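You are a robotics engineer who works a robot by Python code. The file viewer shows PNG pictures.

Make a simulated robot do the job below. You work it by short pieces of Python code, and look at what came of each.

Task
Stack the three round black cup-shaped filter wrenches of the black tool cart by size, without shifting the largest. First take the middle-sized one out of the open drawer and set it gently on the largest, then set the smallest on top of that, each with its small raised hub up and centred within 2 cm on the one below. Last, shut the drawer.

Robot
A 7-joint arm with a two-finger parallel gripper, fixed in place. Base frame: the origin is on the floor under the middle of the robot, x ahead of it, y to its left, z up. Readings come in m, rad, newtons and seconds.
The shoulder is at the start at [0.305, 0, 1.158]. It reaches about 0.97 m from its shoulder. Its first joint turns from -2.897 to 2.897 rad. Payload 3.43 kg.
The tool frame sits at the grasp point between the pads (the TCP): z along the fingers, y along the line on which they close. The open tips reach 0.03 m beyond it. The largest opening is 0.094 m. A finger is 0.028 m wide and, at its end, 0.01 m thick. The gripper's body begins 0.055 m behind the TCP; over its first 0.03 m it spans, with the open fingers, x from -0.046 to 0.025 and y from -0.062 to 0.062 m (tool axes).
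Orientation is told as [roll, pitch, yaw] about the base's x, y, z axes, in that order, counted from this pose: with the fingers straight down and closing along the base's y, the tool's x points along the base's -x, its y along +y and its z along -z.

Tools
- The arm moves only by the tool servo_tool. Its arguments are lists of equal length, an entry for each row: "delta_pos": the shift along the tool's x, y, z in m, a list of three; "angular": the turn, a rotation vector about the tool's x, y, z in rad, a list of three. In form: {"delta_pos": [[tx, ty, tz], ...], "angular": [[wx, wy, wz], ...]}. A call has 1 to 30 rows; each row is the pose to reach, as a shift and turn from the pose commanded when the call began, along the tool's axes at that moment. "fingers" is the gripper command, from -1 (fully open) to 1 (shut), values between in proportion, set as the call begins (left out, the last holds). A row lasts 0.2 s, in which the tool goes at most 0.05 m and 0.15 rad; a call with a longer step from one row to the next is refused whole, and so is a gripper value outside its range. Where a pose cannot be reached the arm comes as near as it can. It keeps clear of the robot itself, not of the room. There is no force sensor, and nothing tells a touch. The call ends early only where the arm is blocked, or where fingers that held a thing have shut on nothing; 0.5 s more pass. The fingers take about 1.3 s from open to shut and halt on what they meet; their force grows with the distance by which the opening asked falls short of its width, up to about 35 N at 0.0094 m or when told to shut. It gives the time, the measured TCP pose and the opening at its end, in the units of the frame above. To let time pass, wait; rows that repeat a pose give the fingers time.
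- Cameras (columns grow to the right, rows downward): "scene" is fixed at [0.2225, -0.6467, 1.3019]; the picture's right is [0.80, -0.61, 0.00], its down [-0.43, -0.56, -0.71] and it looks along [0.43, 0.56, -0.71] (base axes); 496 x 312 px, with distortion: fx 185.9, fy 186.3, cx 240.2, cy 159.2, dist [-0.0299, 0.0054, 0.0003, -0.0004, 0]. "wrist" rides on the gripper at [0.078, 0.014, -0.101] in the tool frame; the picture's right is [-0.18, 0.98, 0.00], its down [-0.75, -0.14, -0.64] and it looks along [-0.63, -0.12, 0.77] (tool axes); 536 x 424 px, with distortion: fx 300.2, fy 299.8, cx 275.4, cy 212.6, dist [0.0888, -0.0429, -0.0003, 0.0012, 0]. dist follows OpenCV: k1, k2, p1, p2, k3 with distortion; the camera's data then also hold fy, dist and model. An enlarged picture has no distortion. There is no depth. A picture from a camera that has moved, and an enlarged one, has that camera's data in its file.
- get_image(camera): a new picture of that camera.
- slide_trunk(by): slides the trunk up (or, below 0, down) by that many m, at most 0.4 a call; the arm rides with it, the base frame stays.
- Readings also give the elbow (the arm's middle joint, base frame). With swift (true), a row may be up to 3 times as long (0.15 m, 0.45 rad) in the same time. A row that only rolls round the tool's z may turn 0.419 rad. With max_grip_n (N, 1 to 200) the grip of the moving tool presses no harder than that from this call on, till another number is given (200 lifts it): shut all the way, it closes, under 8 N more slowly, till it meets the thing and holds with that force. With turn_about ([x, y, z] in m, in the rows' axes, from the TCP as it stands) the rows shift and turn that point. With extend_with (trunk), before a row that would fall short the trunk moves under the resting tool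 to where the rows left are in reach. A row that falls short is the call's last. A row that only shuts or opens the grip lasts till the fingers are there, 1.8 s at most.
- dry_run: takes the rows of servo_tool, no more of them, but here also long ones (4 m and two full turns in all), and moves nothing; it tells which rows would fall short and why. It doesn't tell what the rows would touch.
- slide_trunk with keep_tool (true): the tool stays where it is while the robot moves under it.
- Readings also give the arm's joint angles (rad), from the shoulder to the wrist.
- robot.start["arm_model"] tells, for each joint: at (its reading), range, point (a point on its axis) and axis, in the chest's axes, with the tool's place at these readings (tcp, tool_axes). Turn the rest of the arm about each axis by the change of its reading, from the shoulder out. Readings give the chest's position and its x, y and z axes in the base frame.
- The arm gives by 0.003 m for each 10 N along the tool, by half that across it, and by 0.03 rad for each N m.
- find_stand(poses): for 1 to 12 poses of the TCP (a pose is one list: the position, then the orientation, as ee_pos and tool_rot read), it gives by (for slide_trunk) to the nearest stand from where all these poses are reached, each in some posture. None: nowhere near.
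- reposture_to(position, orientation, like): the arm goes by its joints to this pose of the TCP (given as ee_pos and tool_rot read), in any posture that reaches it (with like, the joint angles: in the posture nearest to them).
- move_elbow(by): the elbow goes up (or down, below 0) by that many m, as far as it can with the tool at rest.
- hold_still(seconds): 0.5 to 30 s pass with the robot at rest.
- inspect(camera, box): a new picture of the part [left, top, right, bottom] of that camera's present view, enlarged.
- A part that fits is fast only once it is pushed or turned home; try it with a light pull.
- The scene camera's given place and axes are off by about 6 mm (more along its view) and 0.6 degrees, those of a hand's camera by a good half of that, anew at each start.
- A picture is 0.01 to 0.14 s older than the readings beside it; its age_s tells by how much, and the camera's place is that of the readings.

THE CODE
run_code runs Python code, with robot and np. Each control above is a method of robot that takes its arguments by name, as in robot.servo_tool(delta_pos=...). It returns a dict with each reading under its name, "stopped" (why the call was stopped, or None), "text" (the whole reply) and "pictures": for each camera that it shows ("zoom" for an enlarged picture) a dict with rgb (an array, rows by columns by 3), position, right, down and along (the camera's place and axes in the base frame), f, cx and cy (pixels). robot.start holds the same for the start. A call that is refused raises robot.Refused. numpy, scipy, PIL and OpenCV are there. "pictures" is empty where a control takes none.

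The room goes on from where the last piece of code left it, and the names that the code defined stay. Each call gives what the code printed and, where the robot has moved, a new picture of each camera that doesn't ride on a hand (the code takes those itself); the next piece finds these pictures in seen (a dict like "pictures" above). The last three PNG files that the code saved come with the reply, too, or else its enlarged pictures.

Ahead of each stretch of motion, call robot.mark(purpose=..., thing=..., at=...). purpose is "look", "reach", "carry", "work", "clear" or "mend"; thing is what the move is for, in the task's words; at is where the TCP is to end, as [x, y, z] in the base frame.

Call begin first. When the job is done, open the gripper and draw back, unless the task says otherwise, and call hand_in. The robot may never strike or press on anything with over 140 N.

Request:
begin()

```text
The code runs in /workdir/runs/start0.
time: 0.0
ee_pos: [0.6484, -0.2532, 1.1292]
tool_rot: [-0.002, 0.003, 0.0]
gripper_width: 0.0943
joint angles: [-0.241, 1.567, 1.072, 2.056, -1.815, -2.011, -1.869]
elbow: [0.7022, 0.0607, 1.1757]
trunk travel left (down, up): [-0.273, 0.217]
chest position: [0.3065, 0.001, 1.1545]
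chest axes: [[1.0, 0.0002, -0.0016], [-0.0002, 1.0, 0.0], [0.0016, 0.0, 1.0]]
at 0 s; pictures: scene
```

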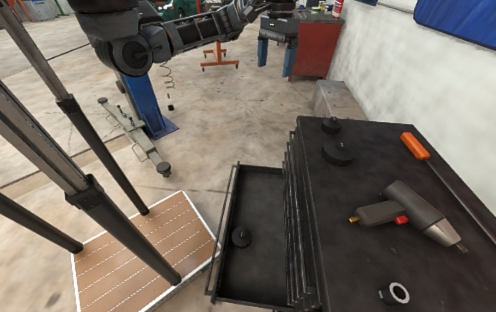

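```python
from PIL import Image
import cv2
print(robot.start.keys())
print(robot.start['arm_model'])
p=robot.start['pictures']['scene']; print({k:v for k,v in p.items() if k!='rgb'})
w=robot.get_image(camera='wrist'); print(w['text'])
W0=w['pictures']['wrist']; print({k:v for k,v in W0.items() if k!='rgb'})
def sv(p,n,s=2):
    im=Image.fromarray(p['rgb']); im.resize((int(im.width*s),int(im.height*s)),Image.LANCZOS).save(n)
sv(W0,'w0.png'); sv(p,'s0.png',3)
z=robot.inspect(camera='scene',box=[190,100,400,312]); print(z['text']); Z0=z['pictures']['zoom']; print(Z0['rgb'].shape); sv(Z0,'z0.png',2)
```

```text
dict_keys(['stopped', 'text', 'time', 'ee_pos', 'tool_rot', 'gripper_width', 'joint angles', 'elbow', 'trunk travel left (down, up)', 'chest position', 'chest axes', 'pictures', 'arm_model'])
{'at': [-0.24155, 1.56731, 1.07181, 2.05582, -1.81584, -2.0101, -1.8689], 'range': [[-2.86234, 2.86234], [-1.46608, 2.16421], [-2.56563, 2.56563], [0.03491, 2.56563], [-2.86234, 2.86234], [-2.00713, 2.00713], [-3.00197, 3.00197]], 'point': [[-0.002, 0.0, 0.1013], [-0.0018, 0.0, 0.0013], [0.1155, 0.0289, 0.0011], [0.3975, 0.0631, 0.0192], [0.4044, -0.0431, 0.0764], [0.3398, -0.2533, 0.1795], [0.34, -0.2533, 0.1095]], 'axis': [[0.0016, 0.0, -1.0], [0.2392, -0.971, 0.0004], [0.971, 0.2392, -0.002], [0.1129, -0.4654, -0.8779], [-0.2661, -0.8654, 0.4246], [-0.9561, 0.293, -0.002], [0.0021, 0.0002, -1.0]], 'slides': [False, False, False, False, False, False, False], 'tcp': [0.3402, -0.2533, -0.0255], 'tool_axes': [[-1.0, -0.0006, -0.0021], [-0.0006, 1.0, 0.0002], [0.0021, 0.0002, -1.0]]}
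{'position': array([ 0.2225, -0.6467,  1.3019]), 'right': array([ 0.7954, -0.6061,  0.    ]), 'down': array([-0.4292, -0.5633, -0.706 ]), 'along': array([ 0.4279,  0.5616, -0.7082]), 'f': 185.9, 'cx': 240.2, 'cy': 159.2, 'fy': 186.3, 'dist': array([-0.0299,  0.0054,  0.0003, -0.0004,  0.    ]), 'model': 'radial', 'age_s': 0.117}
taken
{'position': array([ 0.5716, -0.2393,  1.2294]), 'right': array([ 1.819e-01,  9.834e-01, -4.000e-04]), 'down': array([ 0.7554, -0.1394,  0.6403]), 'along': array([ 0.6295, -0.1167, -0.7682]), 'f': 300.2, 'cx': 275.4, 'cy': 212.6, 'fy': 299.8, 'dist': array([ 0.0888, -0.0429, -0.0003,  0.0012,  0.    ]), 'model': 'radial', 'age_s': 0.096}
1.43 times; it has an f, cx and cy of its own
(312, 496, 3)
at 0 s; pictures: w0.png, s0.png, z0.png
```

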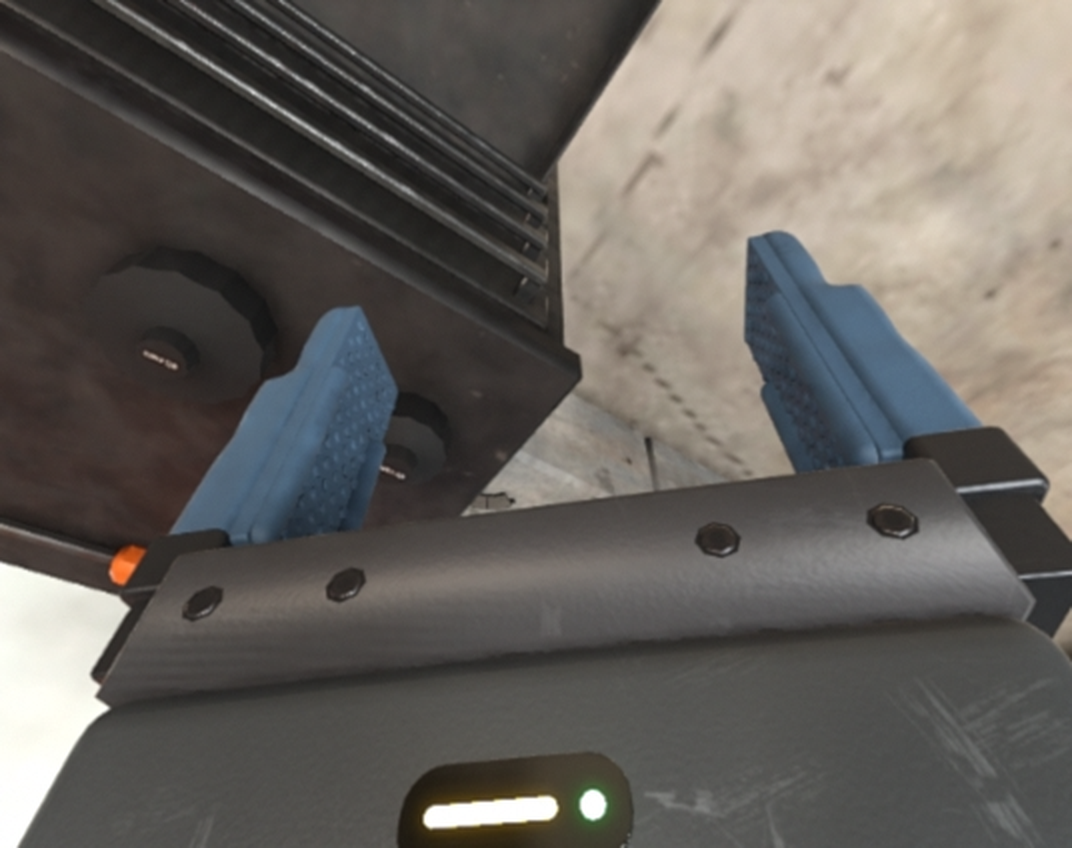

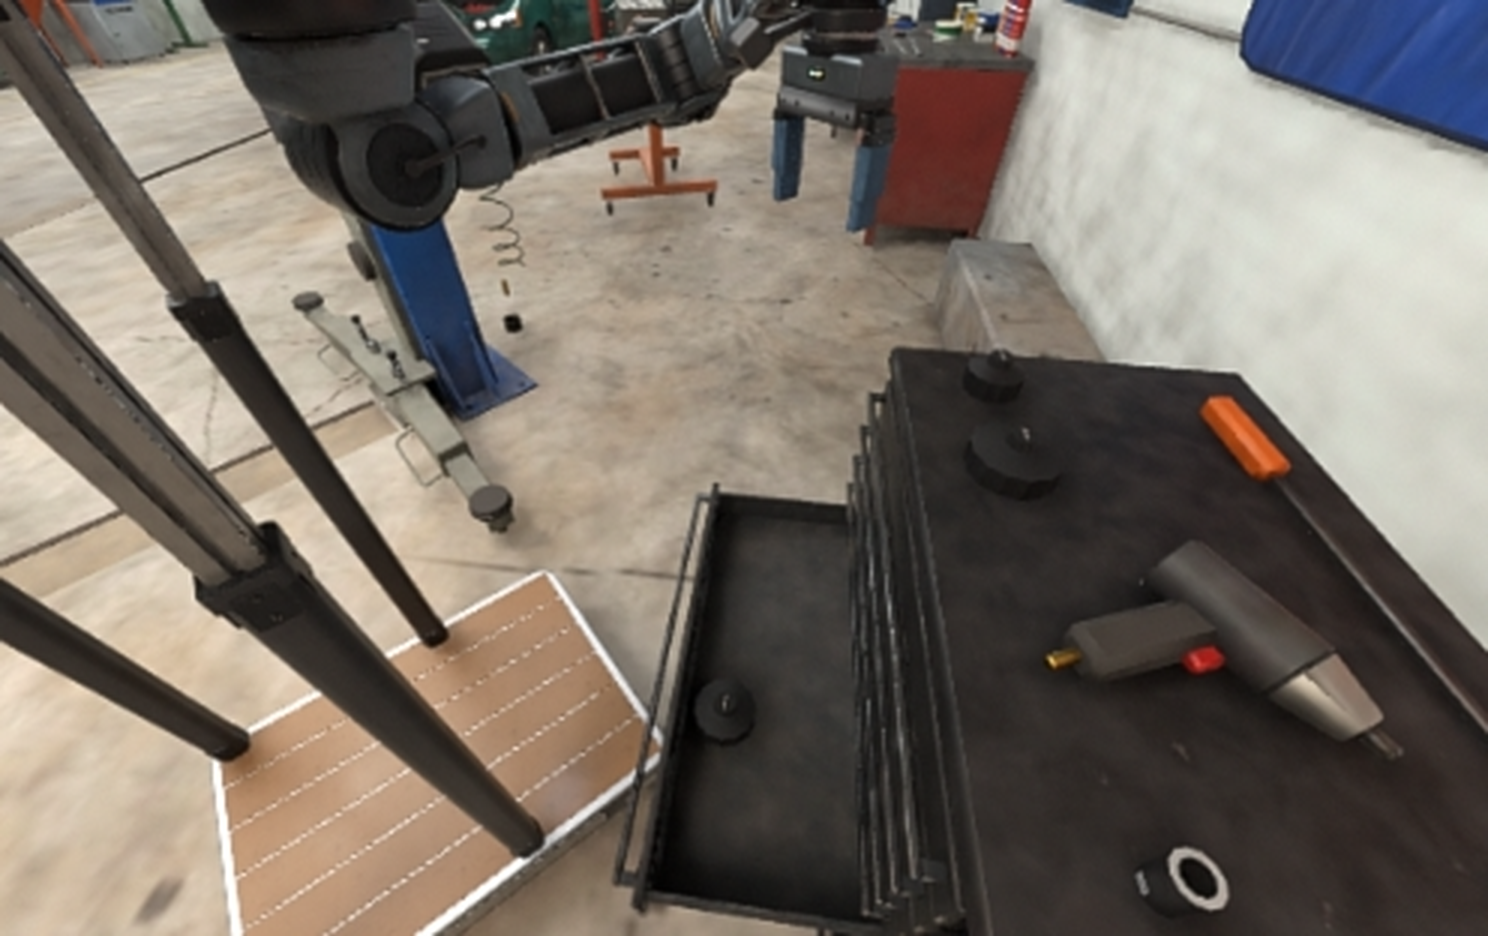

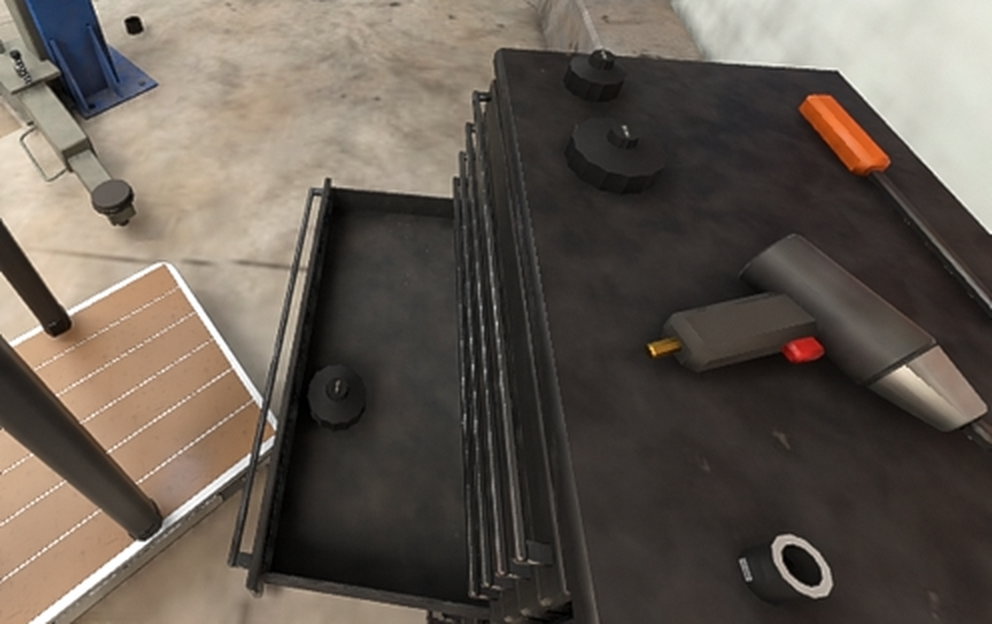

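```python
def zoom(cam,box,n=None,s=2,g=0.6):
    z=robot.inspect(camera=cam,box=box); P=z['pictures']['zoom']
    if n: sv(dict(rgb=gam(P['rgb'],g)),n,s)
    return P
def gam(a,g=0.6): return (255*(a/255.)**g).astype(np.uint8)
Zs_top=zoom('scene',[290,108,380,170],'a.png')
Zs_mid=zoom('scene',[200,210,282,262],'b.png')
Zw_top=zoom('wrist',[20,100,300,280],'c.png')
for P in (Zs_top,Zs_mid,Zw_top): print({k:v for k,v in P.items() if k!='rgb'},P['rgb'].shape)
```

```text
{'position': array([ 0.2225, -0.6467,  1.3019]), 'right': array([ 0.7954, -0.6061,  0.    ]), 'down': array([-0.4292, -0.5633, -0.706 ]), 'along': array([ 0.4279,  0.5616, -0.7082]), 'f': 919.6, 'cx': -227.8, 'cy': 257.4, 'age_s': 0.117} (312, 496, 3)
{'position': array([ 0.2225, -0.6467,  1.3019]), 'right': array([ 0.7954, -0.6061,  0.    ]), 'down': array([-0.4292, -0.5633, -0.706 ]), 'along': array([ 0.4279,  0.5616, -0.7082]), 'f': 1096.6, 'cx': 243.0, 'cy': -299.5, 'age_s': 0.117} (312, 496, 3)
{'position': array([ 0.5716, -0.2393,  1.2294]), 'right': array([ 1.819e-01,  9.834e-01, -4.000e-04]), 'down': array([ 0.7554, -0.1394,  0.6403]), 'along': array([ 0.6295, -0.1167, -0.7682]), 'f': 594.3, 'cx': 487.2, 'cy': 254.3, 'age_s': 0.096} (421, 536, 3)
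at 0 s; pictures: a.png, b.png, c.png
```

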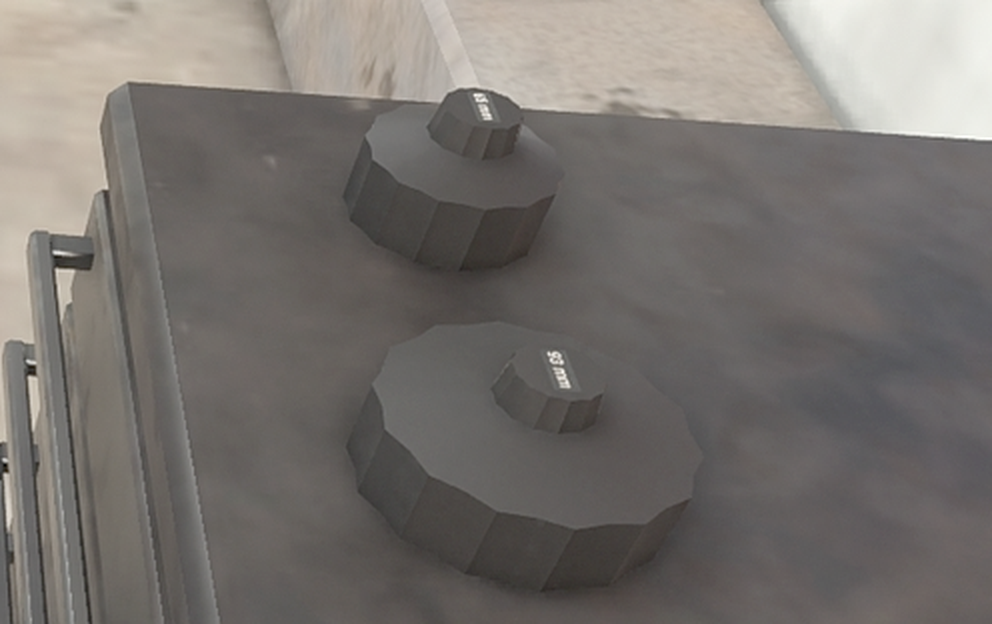

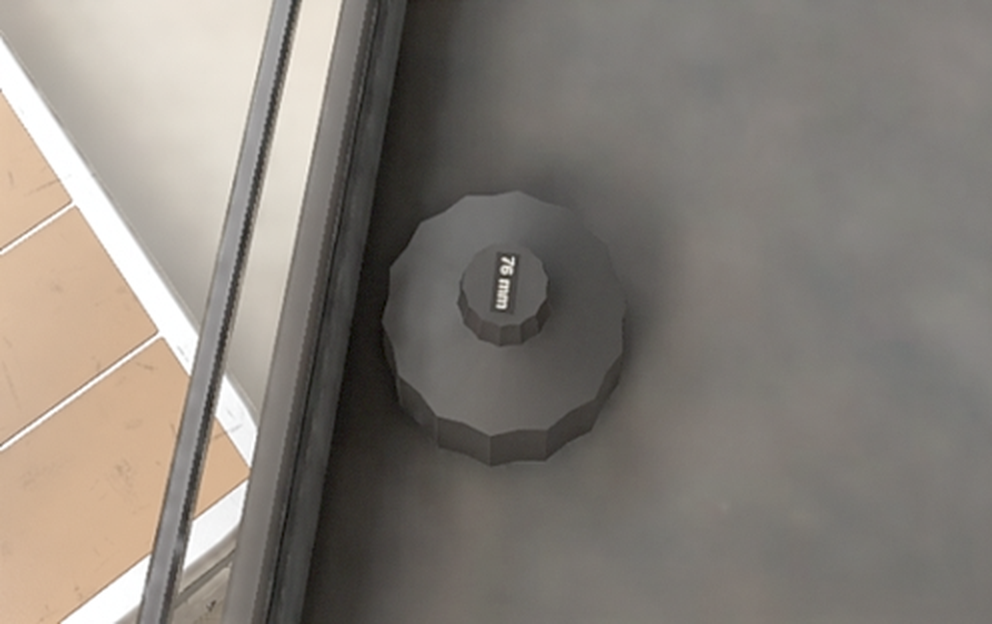

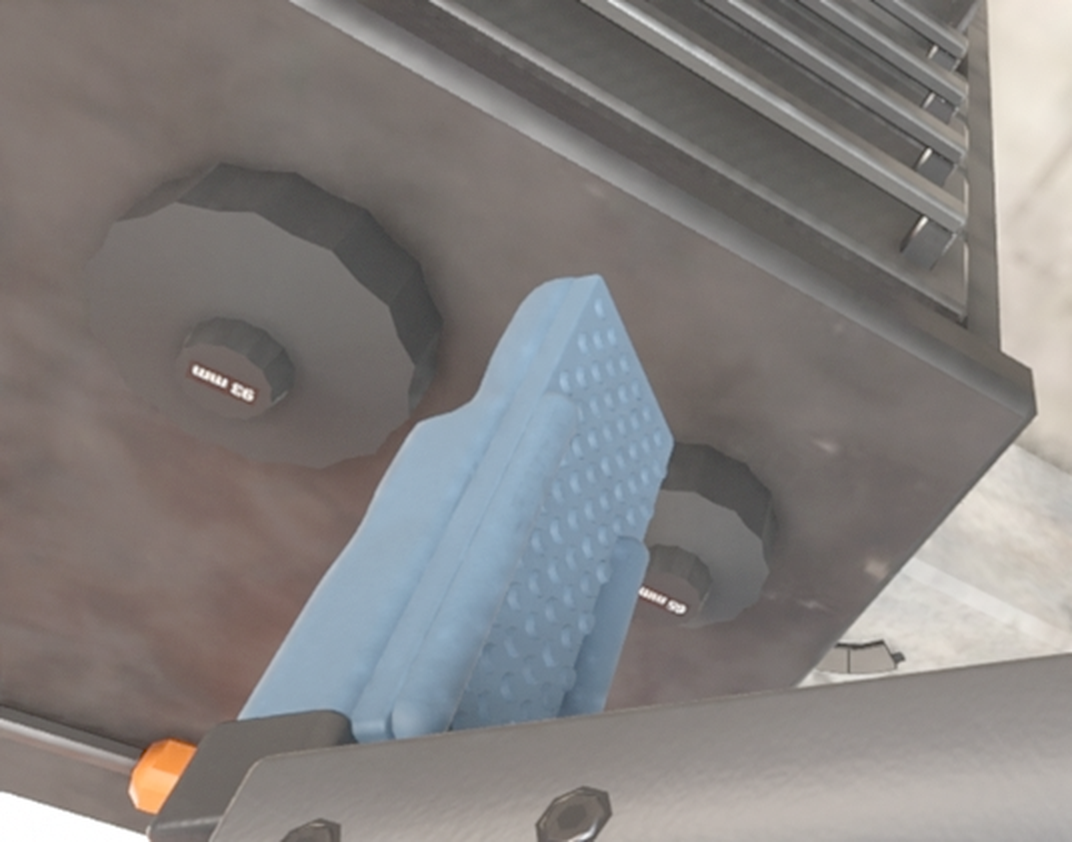

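```python
def ray(P,u,v,s=1):
    u=(u+.5)/s-.5; v=(v+.5)/s-.5
    if 'dist' in P and P['dist'] is not None:
        K=np.array([[P['f'],0,P['cx']],[0,P.get('fy',P['f']),P['cy']],[0,0,1]])
        x,y=cv2.undistortPoints(np.array([[[u,v]]],float),K,np.array(P['dist'],float)).ravel()
    else: x=(u-P['cx'])/P['f']; y=(v-P['cy'])/P['f']
    d=x*P['right']+y*P['down']+P['along']; return np.array(P['position']),d/np.linalg.norm(d)
def proj(P,X,s=1):
    X=np.atleast_2d(X)-P['position']; c=np.stack([X@P['right'],X@P['down'],X@P['along']],1)
    if 'dist' in P and P['dist'] is not None:
        K=np.array([[P['f'],0,P['cx']],[0,P.get('fy',P['f']),P['cy']],[0,0,1]])
        uv=cv2.projectPoints(c,np.zeros(3),np.zeros(3),K,np.array(P['dist'],float))[0].reshape(-1,2)
    else: uv=c[:,:2]/c[:,2:]*P['f']+[P['cx'],P['cy']]
    return (uv+.5)*s-.5
def tri(*rs):
    A=sum(np.eye(3)-np.outer(d,d) for o,d in rs); b=sum((np.eye(3)-np.outer(d,d))@o for o,d in rs)
    X=np.linalg.solve(A,b); return X,[np.linalg.norm(np.cross(X-o,d)) for o,d in rs]
def onz(r,z): o,d=r; return o+d*(z-o[2])/d[2]
np.set_printoptions(precision=4,suppress=True)
print('L hub',tri(ray(Zs_top,559,371,2),ray(Zw_top,223,383,2)))
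print('S hub',tri(ray(Zs_top,483,107,2),ray(Zw_top,660,599,2)))
print('corner',tri(ray(Zs_top,128,83,2),ray(Zw_top,1035,414,2)))
print('handle end',tri(ray(Zs_top,39,233,2),ray(Zw_top,962,222,2)))
A=zoom('scene',[220,150,310,206],'a.png')
B=zoom('scene',[195,255,330,312],'b.png')
C=zoom('wrist',[160,0,380,180],'c.png')
```

```text
L hub (array([ 0.725 , -0.4944,  0.9362]), [np.float64(0.00112988265405566), np.float64(0.0011298826540557232)])
S hub (array([ 0.8324, -0.3977,  0.9379]), [np.float64(0.0017924916813561679), np.float64(0.001792491681355949)])
corner (array([ 0.8148, -0.2638,  0.8883]), [np.float64(0.002366742643900892), np.float64(0.002366742643900686)])
handle end (array([ 0.7569, -0.2788,  0.8475]), [np.float64(0.0012515796163481189), np.float64(0.0012515796163481167)])
at 0 s; pictures: a.png, b.png, c.png
```

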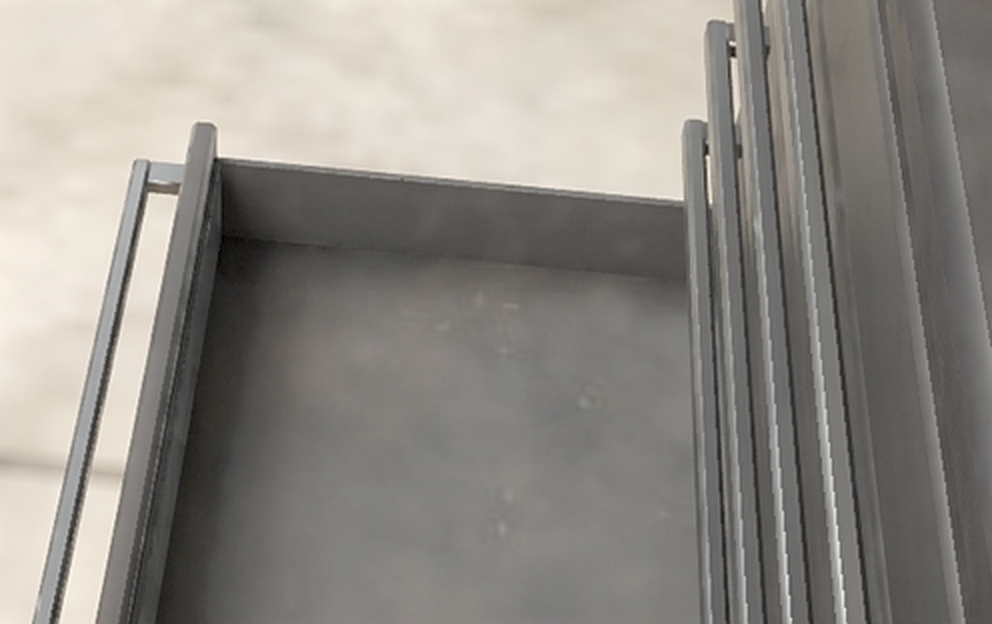

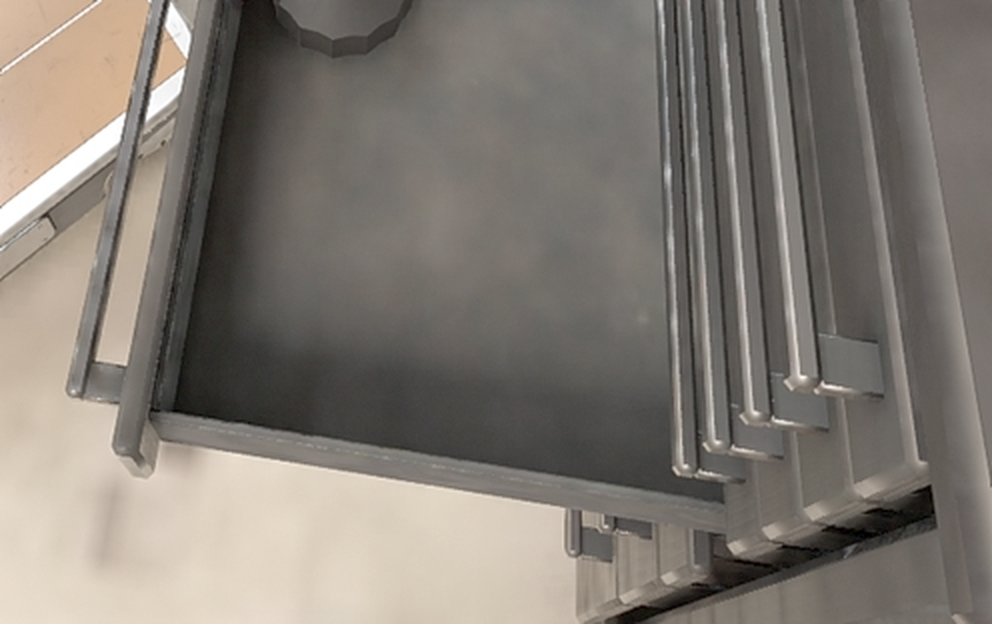

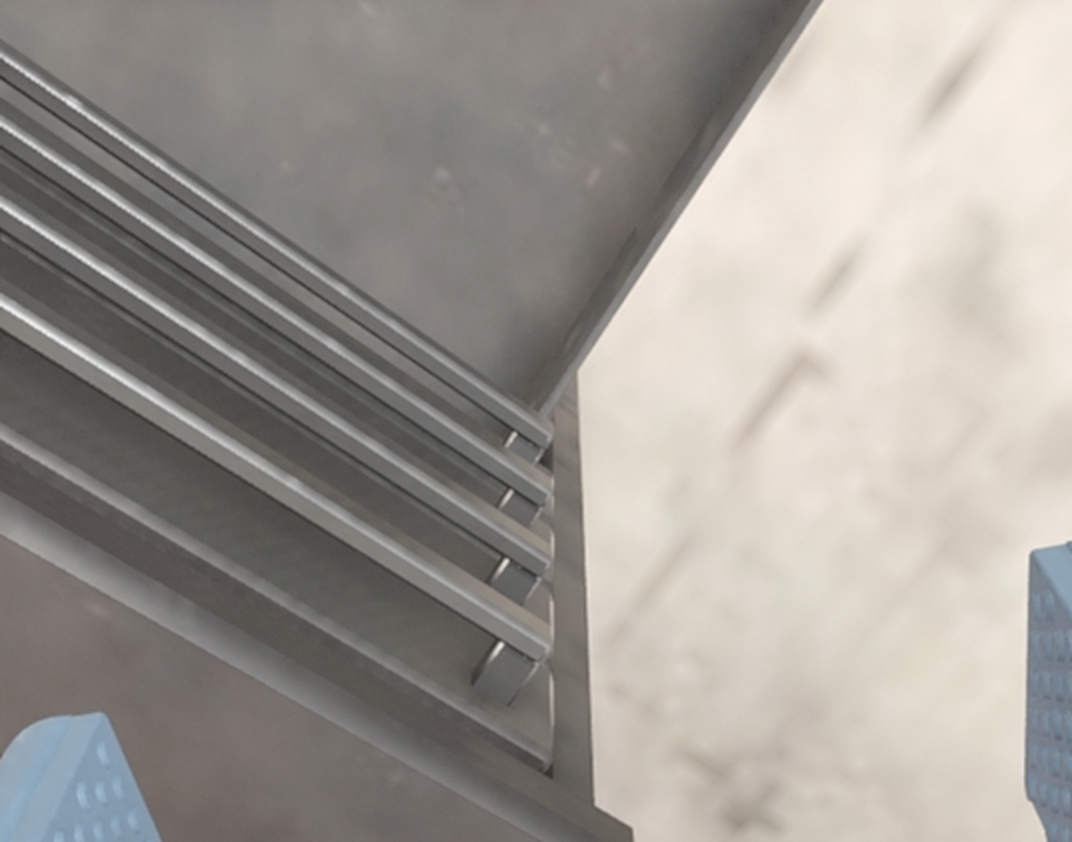

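```python
print('speck',tri(ray(A,591,397,2),ray(C,441,180,2)))
print('dash',tri(ray(A,511,306,2),ray(C,591,178,2)))
print('h4 end',tri(ray(A,694,122,2),ray(C,549,438,2)))
print('h3 end',tri(ray(A,717,22,2),ray(C,549,499,2)))
print('h1 end',tri(ray(Zs_top,39,233,2),ray(C,545,655,2)))
# top front edge direction
for uv in [(128,83),(220,620)]: print('edge',onz(ray(Zs_top,*uv,2),0.889))
for uv in [(918,0),(990,480)]: print('edge',onz(ray(B,*uv,2),0.889))
print('side',onz(ray(Zs_top,990,140,2),0.889))
print('h1 near',onz(ray(B,802,385,2),0.8475))
```

```text
speck (array([ 0.683 , -0.3103,  0.57  ]), [np.float64(0.0011689940753988172), np.float64(0.001168994075398882)])
dash (array([ 0.6927, -0.2502,  0.568 ]), [np.float64(1.967210315206986e-05), np.float64(1.967210315210549e-05)])
h4 end (array([ 0.7569, -0.2794,  0.6733]), [np.float64(0.001155229551327296), np.float64(0.0011552295513271714)])
h3 end (array([ 0.7579, -0.279 ,  0.7313]), [np.float64(0.0007930965637017133), np.float64(0.0007930965637017349)])
h1 end (array([ 0.7582, -0.2791,  0.8475]), [np.float64(0.00021982385097628614), np.float64(0.00021982385097594993)])
edge [ 0.8172 -0.2646  0.889 ]
edge [ 0.6062 -0.4773  0.889 ]
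edge [ 0.4605 -0.6279  0.889 ]
edge [ 0.377  -0.7079  0.889 ]
side [ 1.0572 -0.5001  0.889 ]
h1 near [ 0.3692 -0.6702  0.8475]
at 0 s; pictures: none, as the robot has not moved
```

```python
a=np.radians(45.2); e=np.array([np.cos(a),np.sin(a),0]); n=np.array([np.sin(a),-np.cos(a),0])
def en(X): return np.array([X@e,X@n,X[2]])
print('h1 far',en(np.array([0.7582,-0.2791,0.8475])),'near',en(onz(ray(B,802,385,2),0.8475)))
print('h4 near',en(onz(ray(B,684,472,2),0.6733)))
print('h5 far',en(onz(ray(A,141,161,2),0.615)),'near',en(onz(ray(B,75,394,2),0.615)))
for z in (0.62,0.63): print(z,'panel far',en(onz(ray(A,204,124,2),z)),'near',en(onz(ray(B,123,452,2),z)))
print('floor corner',en(onz(ray(A,222,237,2),0.569)),en(onz(ray(B,176,410,2),0.569)))
print('panel1 corner',en(tri(ray(Zs_top,100,191,2),ray(C,549,768,2))[0]))
print('top corner',en(np.array([0.8148,-0.2638,0.888])))
for z in (0.61,0.617,0.625): print('mid hub',onz(ray(Zs_mid,505,283,2),z),en(onz(ray(Zs_mid,505,283,2),z)))
def circ(P,pts,z,s=2):
    X=np.array([onz(ray(P,*p,s),z)[:2] for p in pts]); c=np.linalg.lstsq(np.c_[2*X,np.ones(len(X))],(X**2).sum(1),rcond=None)[0]
    r=np.sqrt(c[2]+c[:2]@c[:2]); return c[:2],round(2*r,4),round(np.std(np.linalg.norm(X-c[:2],axis=1)),4)
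Lrim=[(372,387),(384,429),(429,476),(497,513),(578,529),(647,524),(692,498),(704,458),(388,349),(435,325),(497,321)]
Lbot=[(347,446),(358,485),(403,535),(467,573),(541,590),(610,585)]
Srim=[(365,137),(373,161),(397,184),(437,201),(485,210),(527,207),(555,194),(564,173),(379,115)]
Sbot=[(343,196),(350,219),(376,243),(414,261),(459,270),(500,267),(528,254)]
Mrim=[(384,319),(391,268),(421,222),(467,195),(519,191),(626,305),(620,358),(594,402),(548,429),(491,435),(437,417),(398,374)]
Mbot=[(400,404),(438,446),(491,464),(546,459),(590,431)]
for z in (0.912,0.916,0.92,0.924): print('rim',z,circ(Zs_top,Lrim,z),circ(Zs_top,Srim,z))
for z in (0.885,0.889,0.893): print('bot',z,circ(Zs_top,Lbot,z),circ(Zs_top,Sbot,z))
for z in (0.595,0.6,0.605): print('M',z,circ(Zs_mid,Mrim,z))
print(circ(Zs_mid,Mbot,0.569))
print('hubM',circ(Zs_mid,[(460,290),(467,309),(482,321),(501,326),(522,323),(538,311),(548,292),(546,271)],0.617))
print('hubL',circ(Zs_top,[(510,362),(514,377),(527,390),(546,399),(568,402),(589,400),(603,392),(518,349)],0.9362))
```

```text
h1 far [0.3362 0.7347 0.8475] near [-0.2154  0.7343  0.8475]
h4 near [-0.2149  0.7341  0.6733]
h5 far [0.3357 0.4917 0.615 ] near [-0.2139  0.4939  0.615 ]
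0.62 panel far [0.3584 0.518  0.62  ] near [-0.2306  0.5191  0.62  ]
0.63 panel far [0.3487 0.5194 0.63  ] near [-0.2317  0.5205  0.63  ]
floor corner [0.3342 0.5297 0.569 ] [-0.2078  0.5318  0.569 ]
panel1 corner [0.3543 0.7589 0.8582]
top corner [0.387 0.764 0.888]
mid hub [ 0.4053 -0.4165  0.61  ] [-0.0099  0.5811  0.61  ]
mid hub [ 0.4035 -0.4188  0.617 ] [-0.0129  0.5814  0.617 ]
mid hub [ 0.4014 -0.4215  0.625 ] [-0.0162  0.5818  0.625 ]
rim 0.912 (array([ 0.7325, -0.4928]), np.float64(0.0984), np.float64(0.0003)) (array([ 0.8442, -0.3939]), np.float64(0.0699), np.float64(0.0003))
rim 0.916 (array([ 0.7273, -0.4944]), np.float64(0.0974), np.float64(0.0003)) (array([ 0.8379, -0.3965]), np.float64(0.0692), np.float64(0.0003))
rim 0.92 (array([ 0.722, -0.496]), np.float64(0.0964), np.float64(0.0003)) (array([ 0.8315, -0.3991]), np.float64(0.0685), np.float64(0.0003))
rim 0.924 (array([ 0.7168, -0.4975]), np.float64(0.0954), np.float64(0.0002)) (array([ 0.8251, -0.4017]), np.float64(0.0678), np.float64(0.0003))
bot 0.885 (array([ 0.7336, -0.4931]), np.float64(0.0984), np.float64(0.0003)) (array([ 0.845 , -0.3939]), np.float64(0.0702), np.float64(0.0001))
bot 0.889 (array([ 0.7287, -0.4946]), np.float64(0.0974), np.float64(0.0003)) (array([ 0.839 , -0.3964]), np.float64(0.0695), np.float64(0.0001))
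bot 0.893 (array([ 0.7238, -0.4961]), np.float64(0.0965), np.float64(0.0003)) (array([ 0.833 , -0.3988]), np.float64(0.0688), np.float64(0.0001))
M 0.595 (array([ 0.4042, -0.4181]), np.float64(0.0793), np.float64(0.0003))
M 0.6 (array([ 0.403 , -0.4197]), np.float64(0.0787), np.float64(0.0003))
M 0.605 (array([ 0.4017, -0.4213]), np.float64(0.0781), np.float64(0.0003))
(array([ 0.4049, -0.4173]), np.float64(0.0804), np.float64(0.0002))
hubM (array([ 0.4033, -0.4183]), np.float64(0.0281), np.float64(0.0002))
hubL (array([ 0.7249, -0.4947]), np.float64(0.027), np.float64(0.0003))
at 0 s; pictures: none, as the robot has not moved
```

```python
def enh(a,lo=None,hi=None):
    a=a.astype(float); lo=np.percentile(a,0.5) if lo is None else lo; hi=np.percentile(a,97) if hi is None else hi
    return (np.clip((a-lo)/(hi-lo),0,1)**0.8*255).astype(np.uint8)
ZL=zoom('scene',[310,132,366,170]); sv(dict(rgb=enh(ZL['rgb'],10,90)),'a.png',3)
ZS=zoom('scene',[304,108,360,146]); sv(dict(rgb=enh(ZS['rgb'],10,90)),'b.png',3)
ZLw=zoom('wrist',[35,115,150,210]); sv(dict(rgb=enh(ZLw['rgb'],10,100)),'c.png',2)
```

```text
at 0 s; pictures: a.png, b.png, c.png
```

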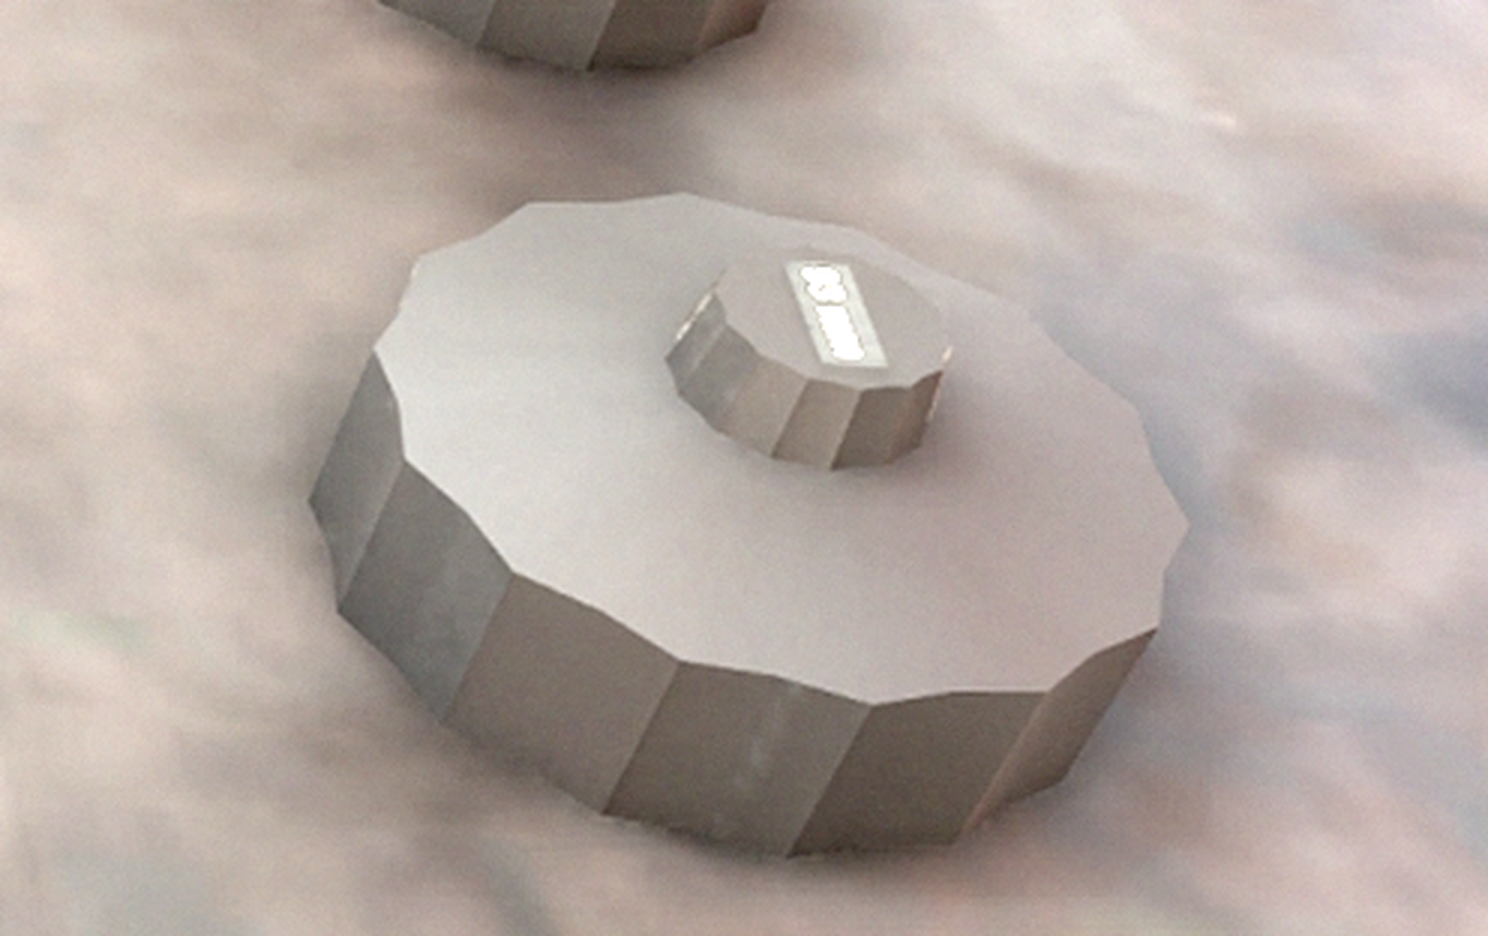

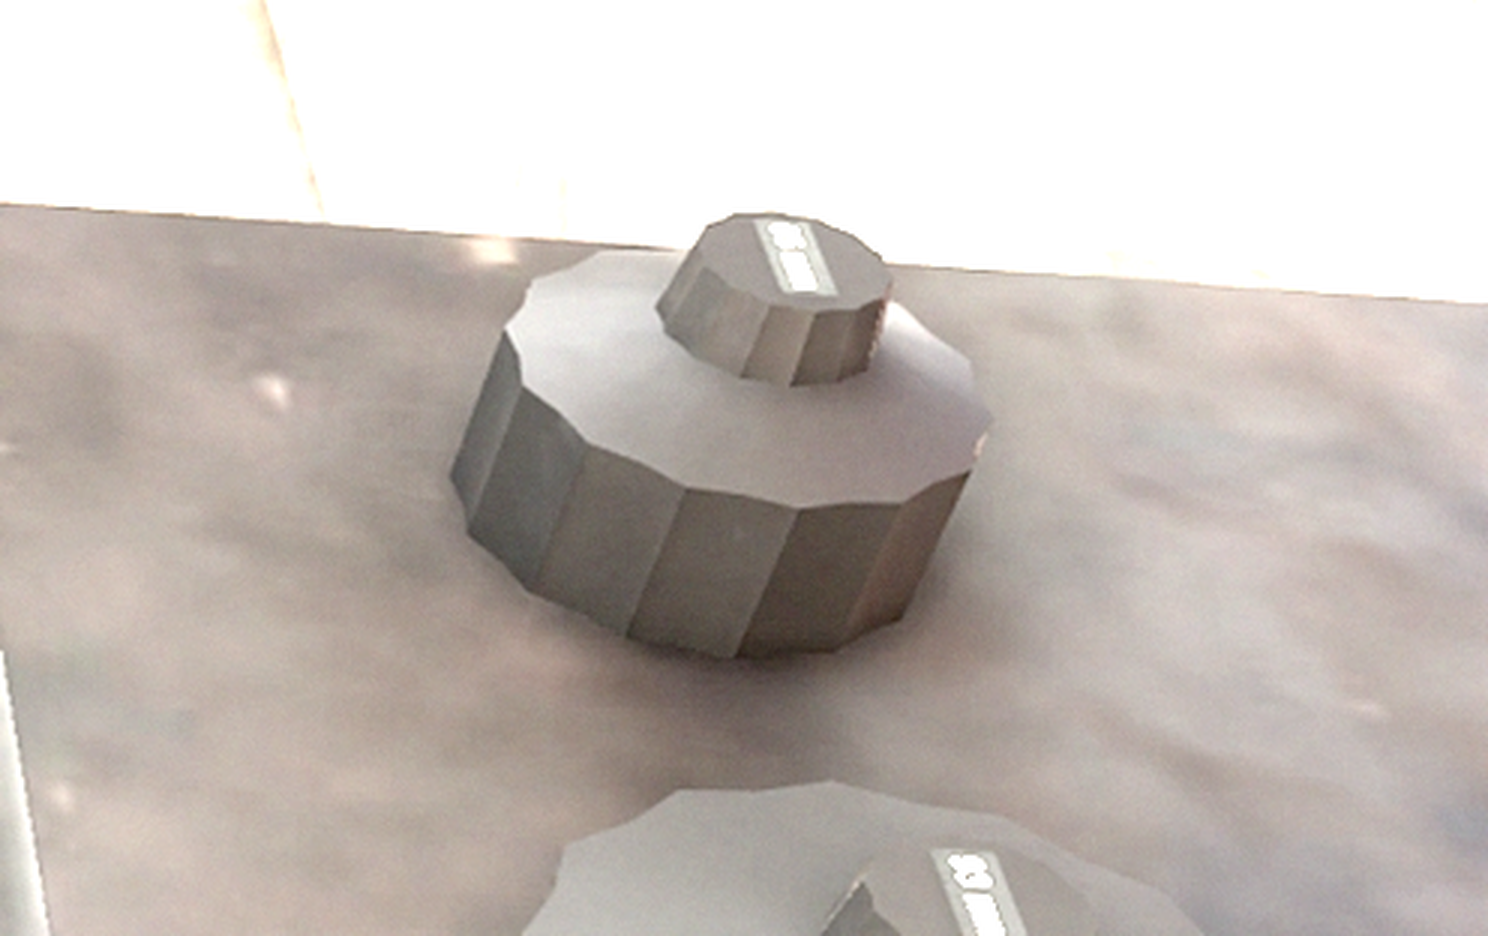

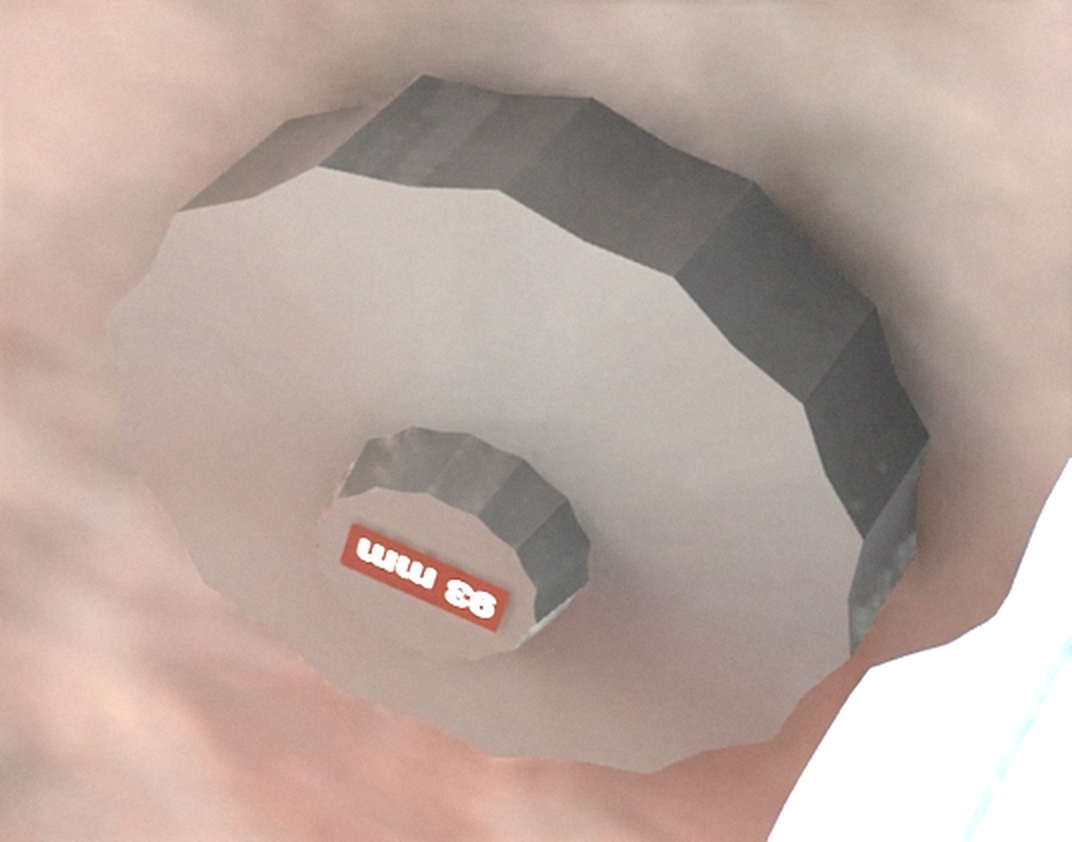

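```python
from scipy.spatial.transform import Rotation as Rot, Slerp
def vphase(P,pts,z,s=2):
    c,_,_=circ(P,pts,z,s); X=np.array([onz(ray(P,*p,s),z)[:2] for p in pts])-c
    an=np.arctan2(X[:,1],X[:,0]); ph=np.angle(np.exp(14j*an).mean())/14
    return np.degrees(ph), abs(np.exp(14j*an).mean())
for nm,P,pts,z in (('M',Zs_mid,Mrim,.595),('S',Zs_top,Srim,.919),('L',Zs_top,Lrim,.918)):
    ph,q=vphase(P,pts,z); print(nm,ph,q,'flat normals',[(round(ph+360/28+k*360/14,1)) for k in range(0,4)])
R0=np.diag([-1.,1,-1])
def Rrpy(r): return Rot.from_euler('xyz',r).as_matrix()@R0
def rpy(R): return Rot.from_matrix(R@R0.T).as_euler('xyz')
def Ryaw(deg,tilt=0): return Rrpy([0,-np.radians(tilt),np.radians(deg)])
cmd=dict(p=np.array(robot.start['ee_pos']),R=Rrpy([-0.001,0.001,0]))
def mkrows(poses):
    return dict(delta_pos=[(cmd['R'].T@(p-cmd['p'])).tolist() for p,R in poses],angular=[Rot.from_matrix(cmd['R'].T@R).as_rotvec().tolist() for p,R in poses])
def bez(ctrl,t):
    c=[np.array(x,float) for x in ctrl]
    while len(c)>1: c=[(1-t)*a+t*b for a,b in zip(c[:-1],c[1:])]
    return c[0]
def path(pts,R1,vmax=0.045,acc=0.012,vend=None,rspan=(0,1),p0=None,Rs=None,wmax=0.13):
    # pts: dense polyline; smooth speed profile
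    pts=np.array(pts); s=np.r_[0,np.cumsum(np.linalg.norm(np.diff(pts,axis=0),axis=1))]; L=s[-1]
    Ra=cmd['R'] if Rs is None else Rs
    sl=Slerp([0,1],Rot.from_matrix([Ra,R1]))
    ss=np.linspace(0,L,2001); u=np.clip((ss/L-rspan[0])/(rspan[1]-rspan[0]),0,1); u=u*u*(3-2*u)
    ang=np.linalg.norm(Rot.from_matrix(Ra.T@R1).as_rotvec()); dth=np.gradient(u*ang,ss)+1e-9
    v=np.minimum.reduce([np.full_like(ss,vmax),np.sqrt(2*acc*ss)+1e-4,np.sqrt(2*(vend or acc)*(L-ss))+1e-4,wmax/dth])
    t=np.r_[0,np.cumsum(np.diff(ss)/((v[1:]+v[:-1])/2))]; N=int(np.ceil(t[-1]))
    out=[]
    for k in range(1,N+1):
        sk=np.interp(k/N*t[-1],t,ss)
        out.append((np.array([np.interp(sk,s,pts[:,i]) for i in range(3)]),sl(float(np.interp(sk,ss,u))).as_matrix()))
    return out
def bz(*ctrl): return [bez(ctrl,t) for t in np.linspace(0,1,200)]
def go(poses,**kw):
    r=robot.servo_tool(**mkrows(poses),**kw)
    cmd['p'],cmd['R']=poses[-1][0].copy(),poses[-1][1].copy()
    print(r['text']); print('cmd',cmd['p'],rpy(cmd['R']),'err',np.array(r['ee_pos'])-cmd['p'])
    return r
Mpre=np.array([0.404,-0.418,0.72])
ps=path(bz(cmd['p'],[0.5,-0.33,1.05],Mpre+[0,0,0.15],Mpre),Ryaw(-45)); print(len(ps))
print(robot.dry_run(**mkrows(ps))['text'])
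key=[(Mpre,Ryaw(-45)),(np.array([0.404,-0.418,0.603]),Ryaw(-45)),(np.array([0.45,-0.40,1.0]),Ryaw(-45)),(np.array([0.725,-0.494,1.02]),Ryaw(-45)),(np.array([0.725,-0.494,0.95]),Ryaw(-45)),(np.array([0.78,-0.45,1.05]),Ryaw(-45)),(np.array([0.832,-0.398,0.925]),Ryaw(-45)),(np.array([0.725,-0.494,1.07]),Ryaw(-45))]
print(robot.dry_run(**mkrows(key))['text'])
print(robot.find_stand(poses=[list(p)+list(rpy(R)) for p,R in key])['text'])
```

```text
M -6.468663851239797 0.9393675526627193 flat normals [np.float64(6.4), np.float64(32.1), np.float64(57.8), np.float64(83.5)]
S -6.049619885280775 0.9294997560879964 flat normals [np.float64(6.8), np.float64(32.5), np.float64(58.2), np.float64(84.0)]
L -5.739853322644822 0.9828973928134973 flat normals [np.float64(7.1), np.float64(32.8), np.float64(58.5), np.float64(84.3)]
16
every row is in reach
every row is in reach
by: 0.0
at 0 s; pictures: scene
```

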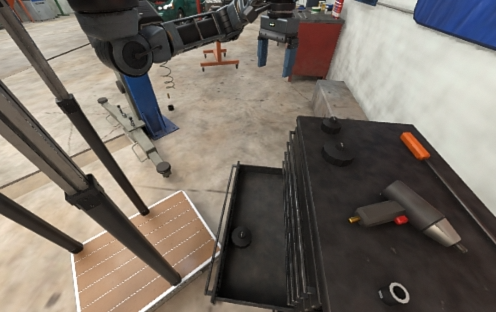

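```python
RG=Ryaw(-32)
Mpre=np.array([0.404,-0.418,0.70])
ps=path(bz(cmd['p'],[0.5,-0.33,1.03],Mpre+[0,0,0.15],Mpre),RG,rspan=(0,0.85)); print(len(ps))
robot.mark(purpose='reach',thing='middle-sized filter wrench in the open drawer',at=[0.404,-0.418,0.605])
r1=go(ps,fingers=-1)
W1=robot.get_image(camera='wrist')['pictures']['wrist']; sv(dict(rgb=gam(W1['rgb'])),'a.png')
S1=zoom('scene',[180,150,320,270],'b.png')
```

```text
16
time: 3.7
ee_pos: [0.4046, -0.4168, 0.6997]
tool_rot: [0.003, -0.002, -0.563]
gripper_width: 0.0943
joint angles: [0.372, 1.229, 1.988, 1.93, -1.089, -1.333, -1.873]
elbow: [0.64, -0.1688, 1.0069]
joints allow a turn about the tool's z of: [5.061, -1.745]
trunk travel left (down, up): [-0.273, 0.217]
chest position: [0.3059, -0.0004, 1.1577]
chest axes: [[1.0, -0.0001, -0.0014], [0.0001, 1.0, 0.0005], [0.0014, -0.0005, 1.0]]
cmd [ 0.404 -0.418  0.7  ] [ 0.      0.     -0.5585] err [ 0.0006  0.0012 -0.0003]
at 4 s; pictures: scene, a.png, b.png
```

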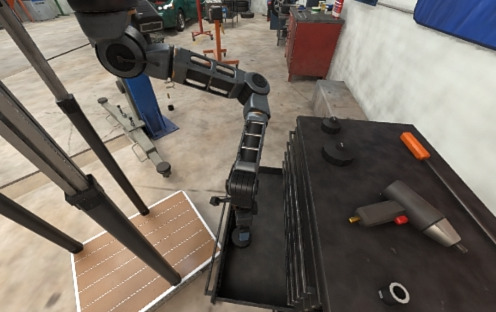

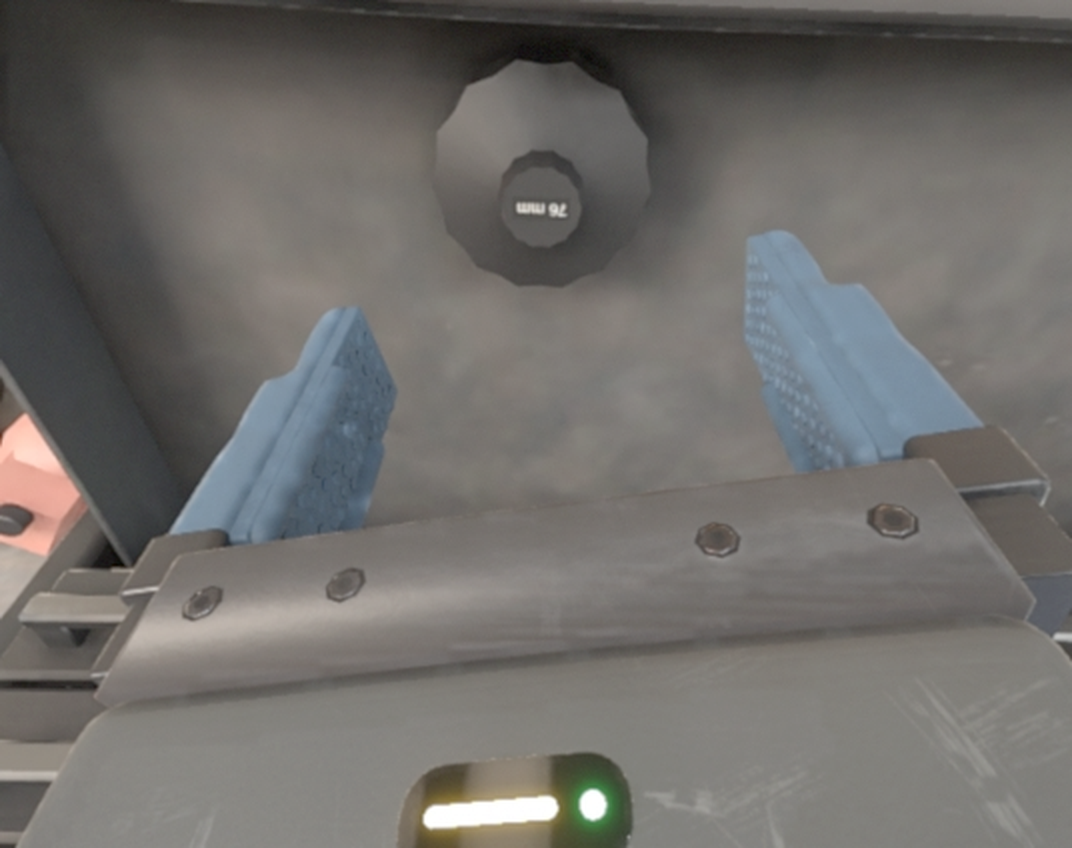

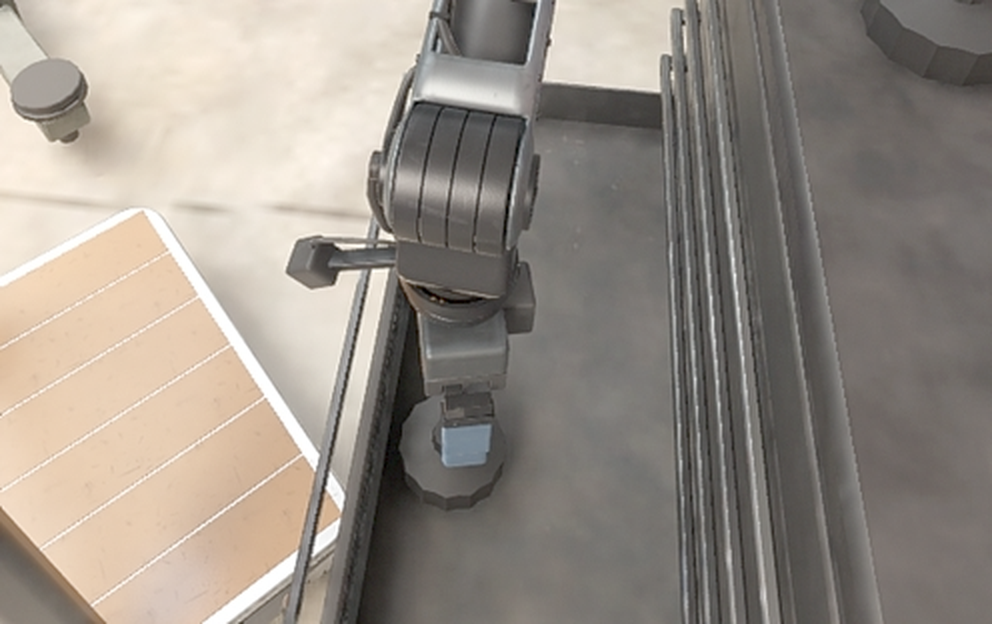

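```python
print(tri(ray(W1,541,208,2),ray(Zs_mid,505,283,2)))
Z1=zoom('wrist',[195,15,345,150]); sv(dict(rgb=enh(Z1['rgb'])),'a.png')
def toolcam(P,r):
    R=Rrpy(r['tool_rot']); p=np.array(r['ee_pos']); Q=dict(P)
    Q['position']=R.T@(P['position']-p)
    for k in ('right','down','along'): Q[k]=R.T@P[k]
    return Q
T1=toolcam(W1,r1); print(T1['position'],T1['along'])
tips=np.array([[sx*0.014,sy*0.04715,0.03] for sy in(-1,1) for sx in (1,-1)])
print(proj(T1,tips,2))
for uv in [(358,307),(397,388),(748,237),(744,335)]: print(onz(ray(T1,*uv,2),0.03))
Zf=zoom('wrist',[140,90,430,260],'b.png')
```

```text
(array([ 0.4031, -0.4144,  0.6027]), [np.float64(0.0039792369905356185), np.float64(0.0039792369905356775)])
[ 0.0775  0.0156 -0.1018] [-0.6307 -0.1167  0.7672]
[[346.0912 311.6893]
 [387.4892 401.065 ]
 [740.1423 243.479 ]
 [737.6346 347.6005]]
[ 0.0147 -0.0438  0.03  ]
[-0.0102 -0.043   0.03  ]
[0.0152 0.0488 0.03  ]
[-0.0105  0.0486  0.03  ]
at 4 s; pictures: a.png, b.png
```

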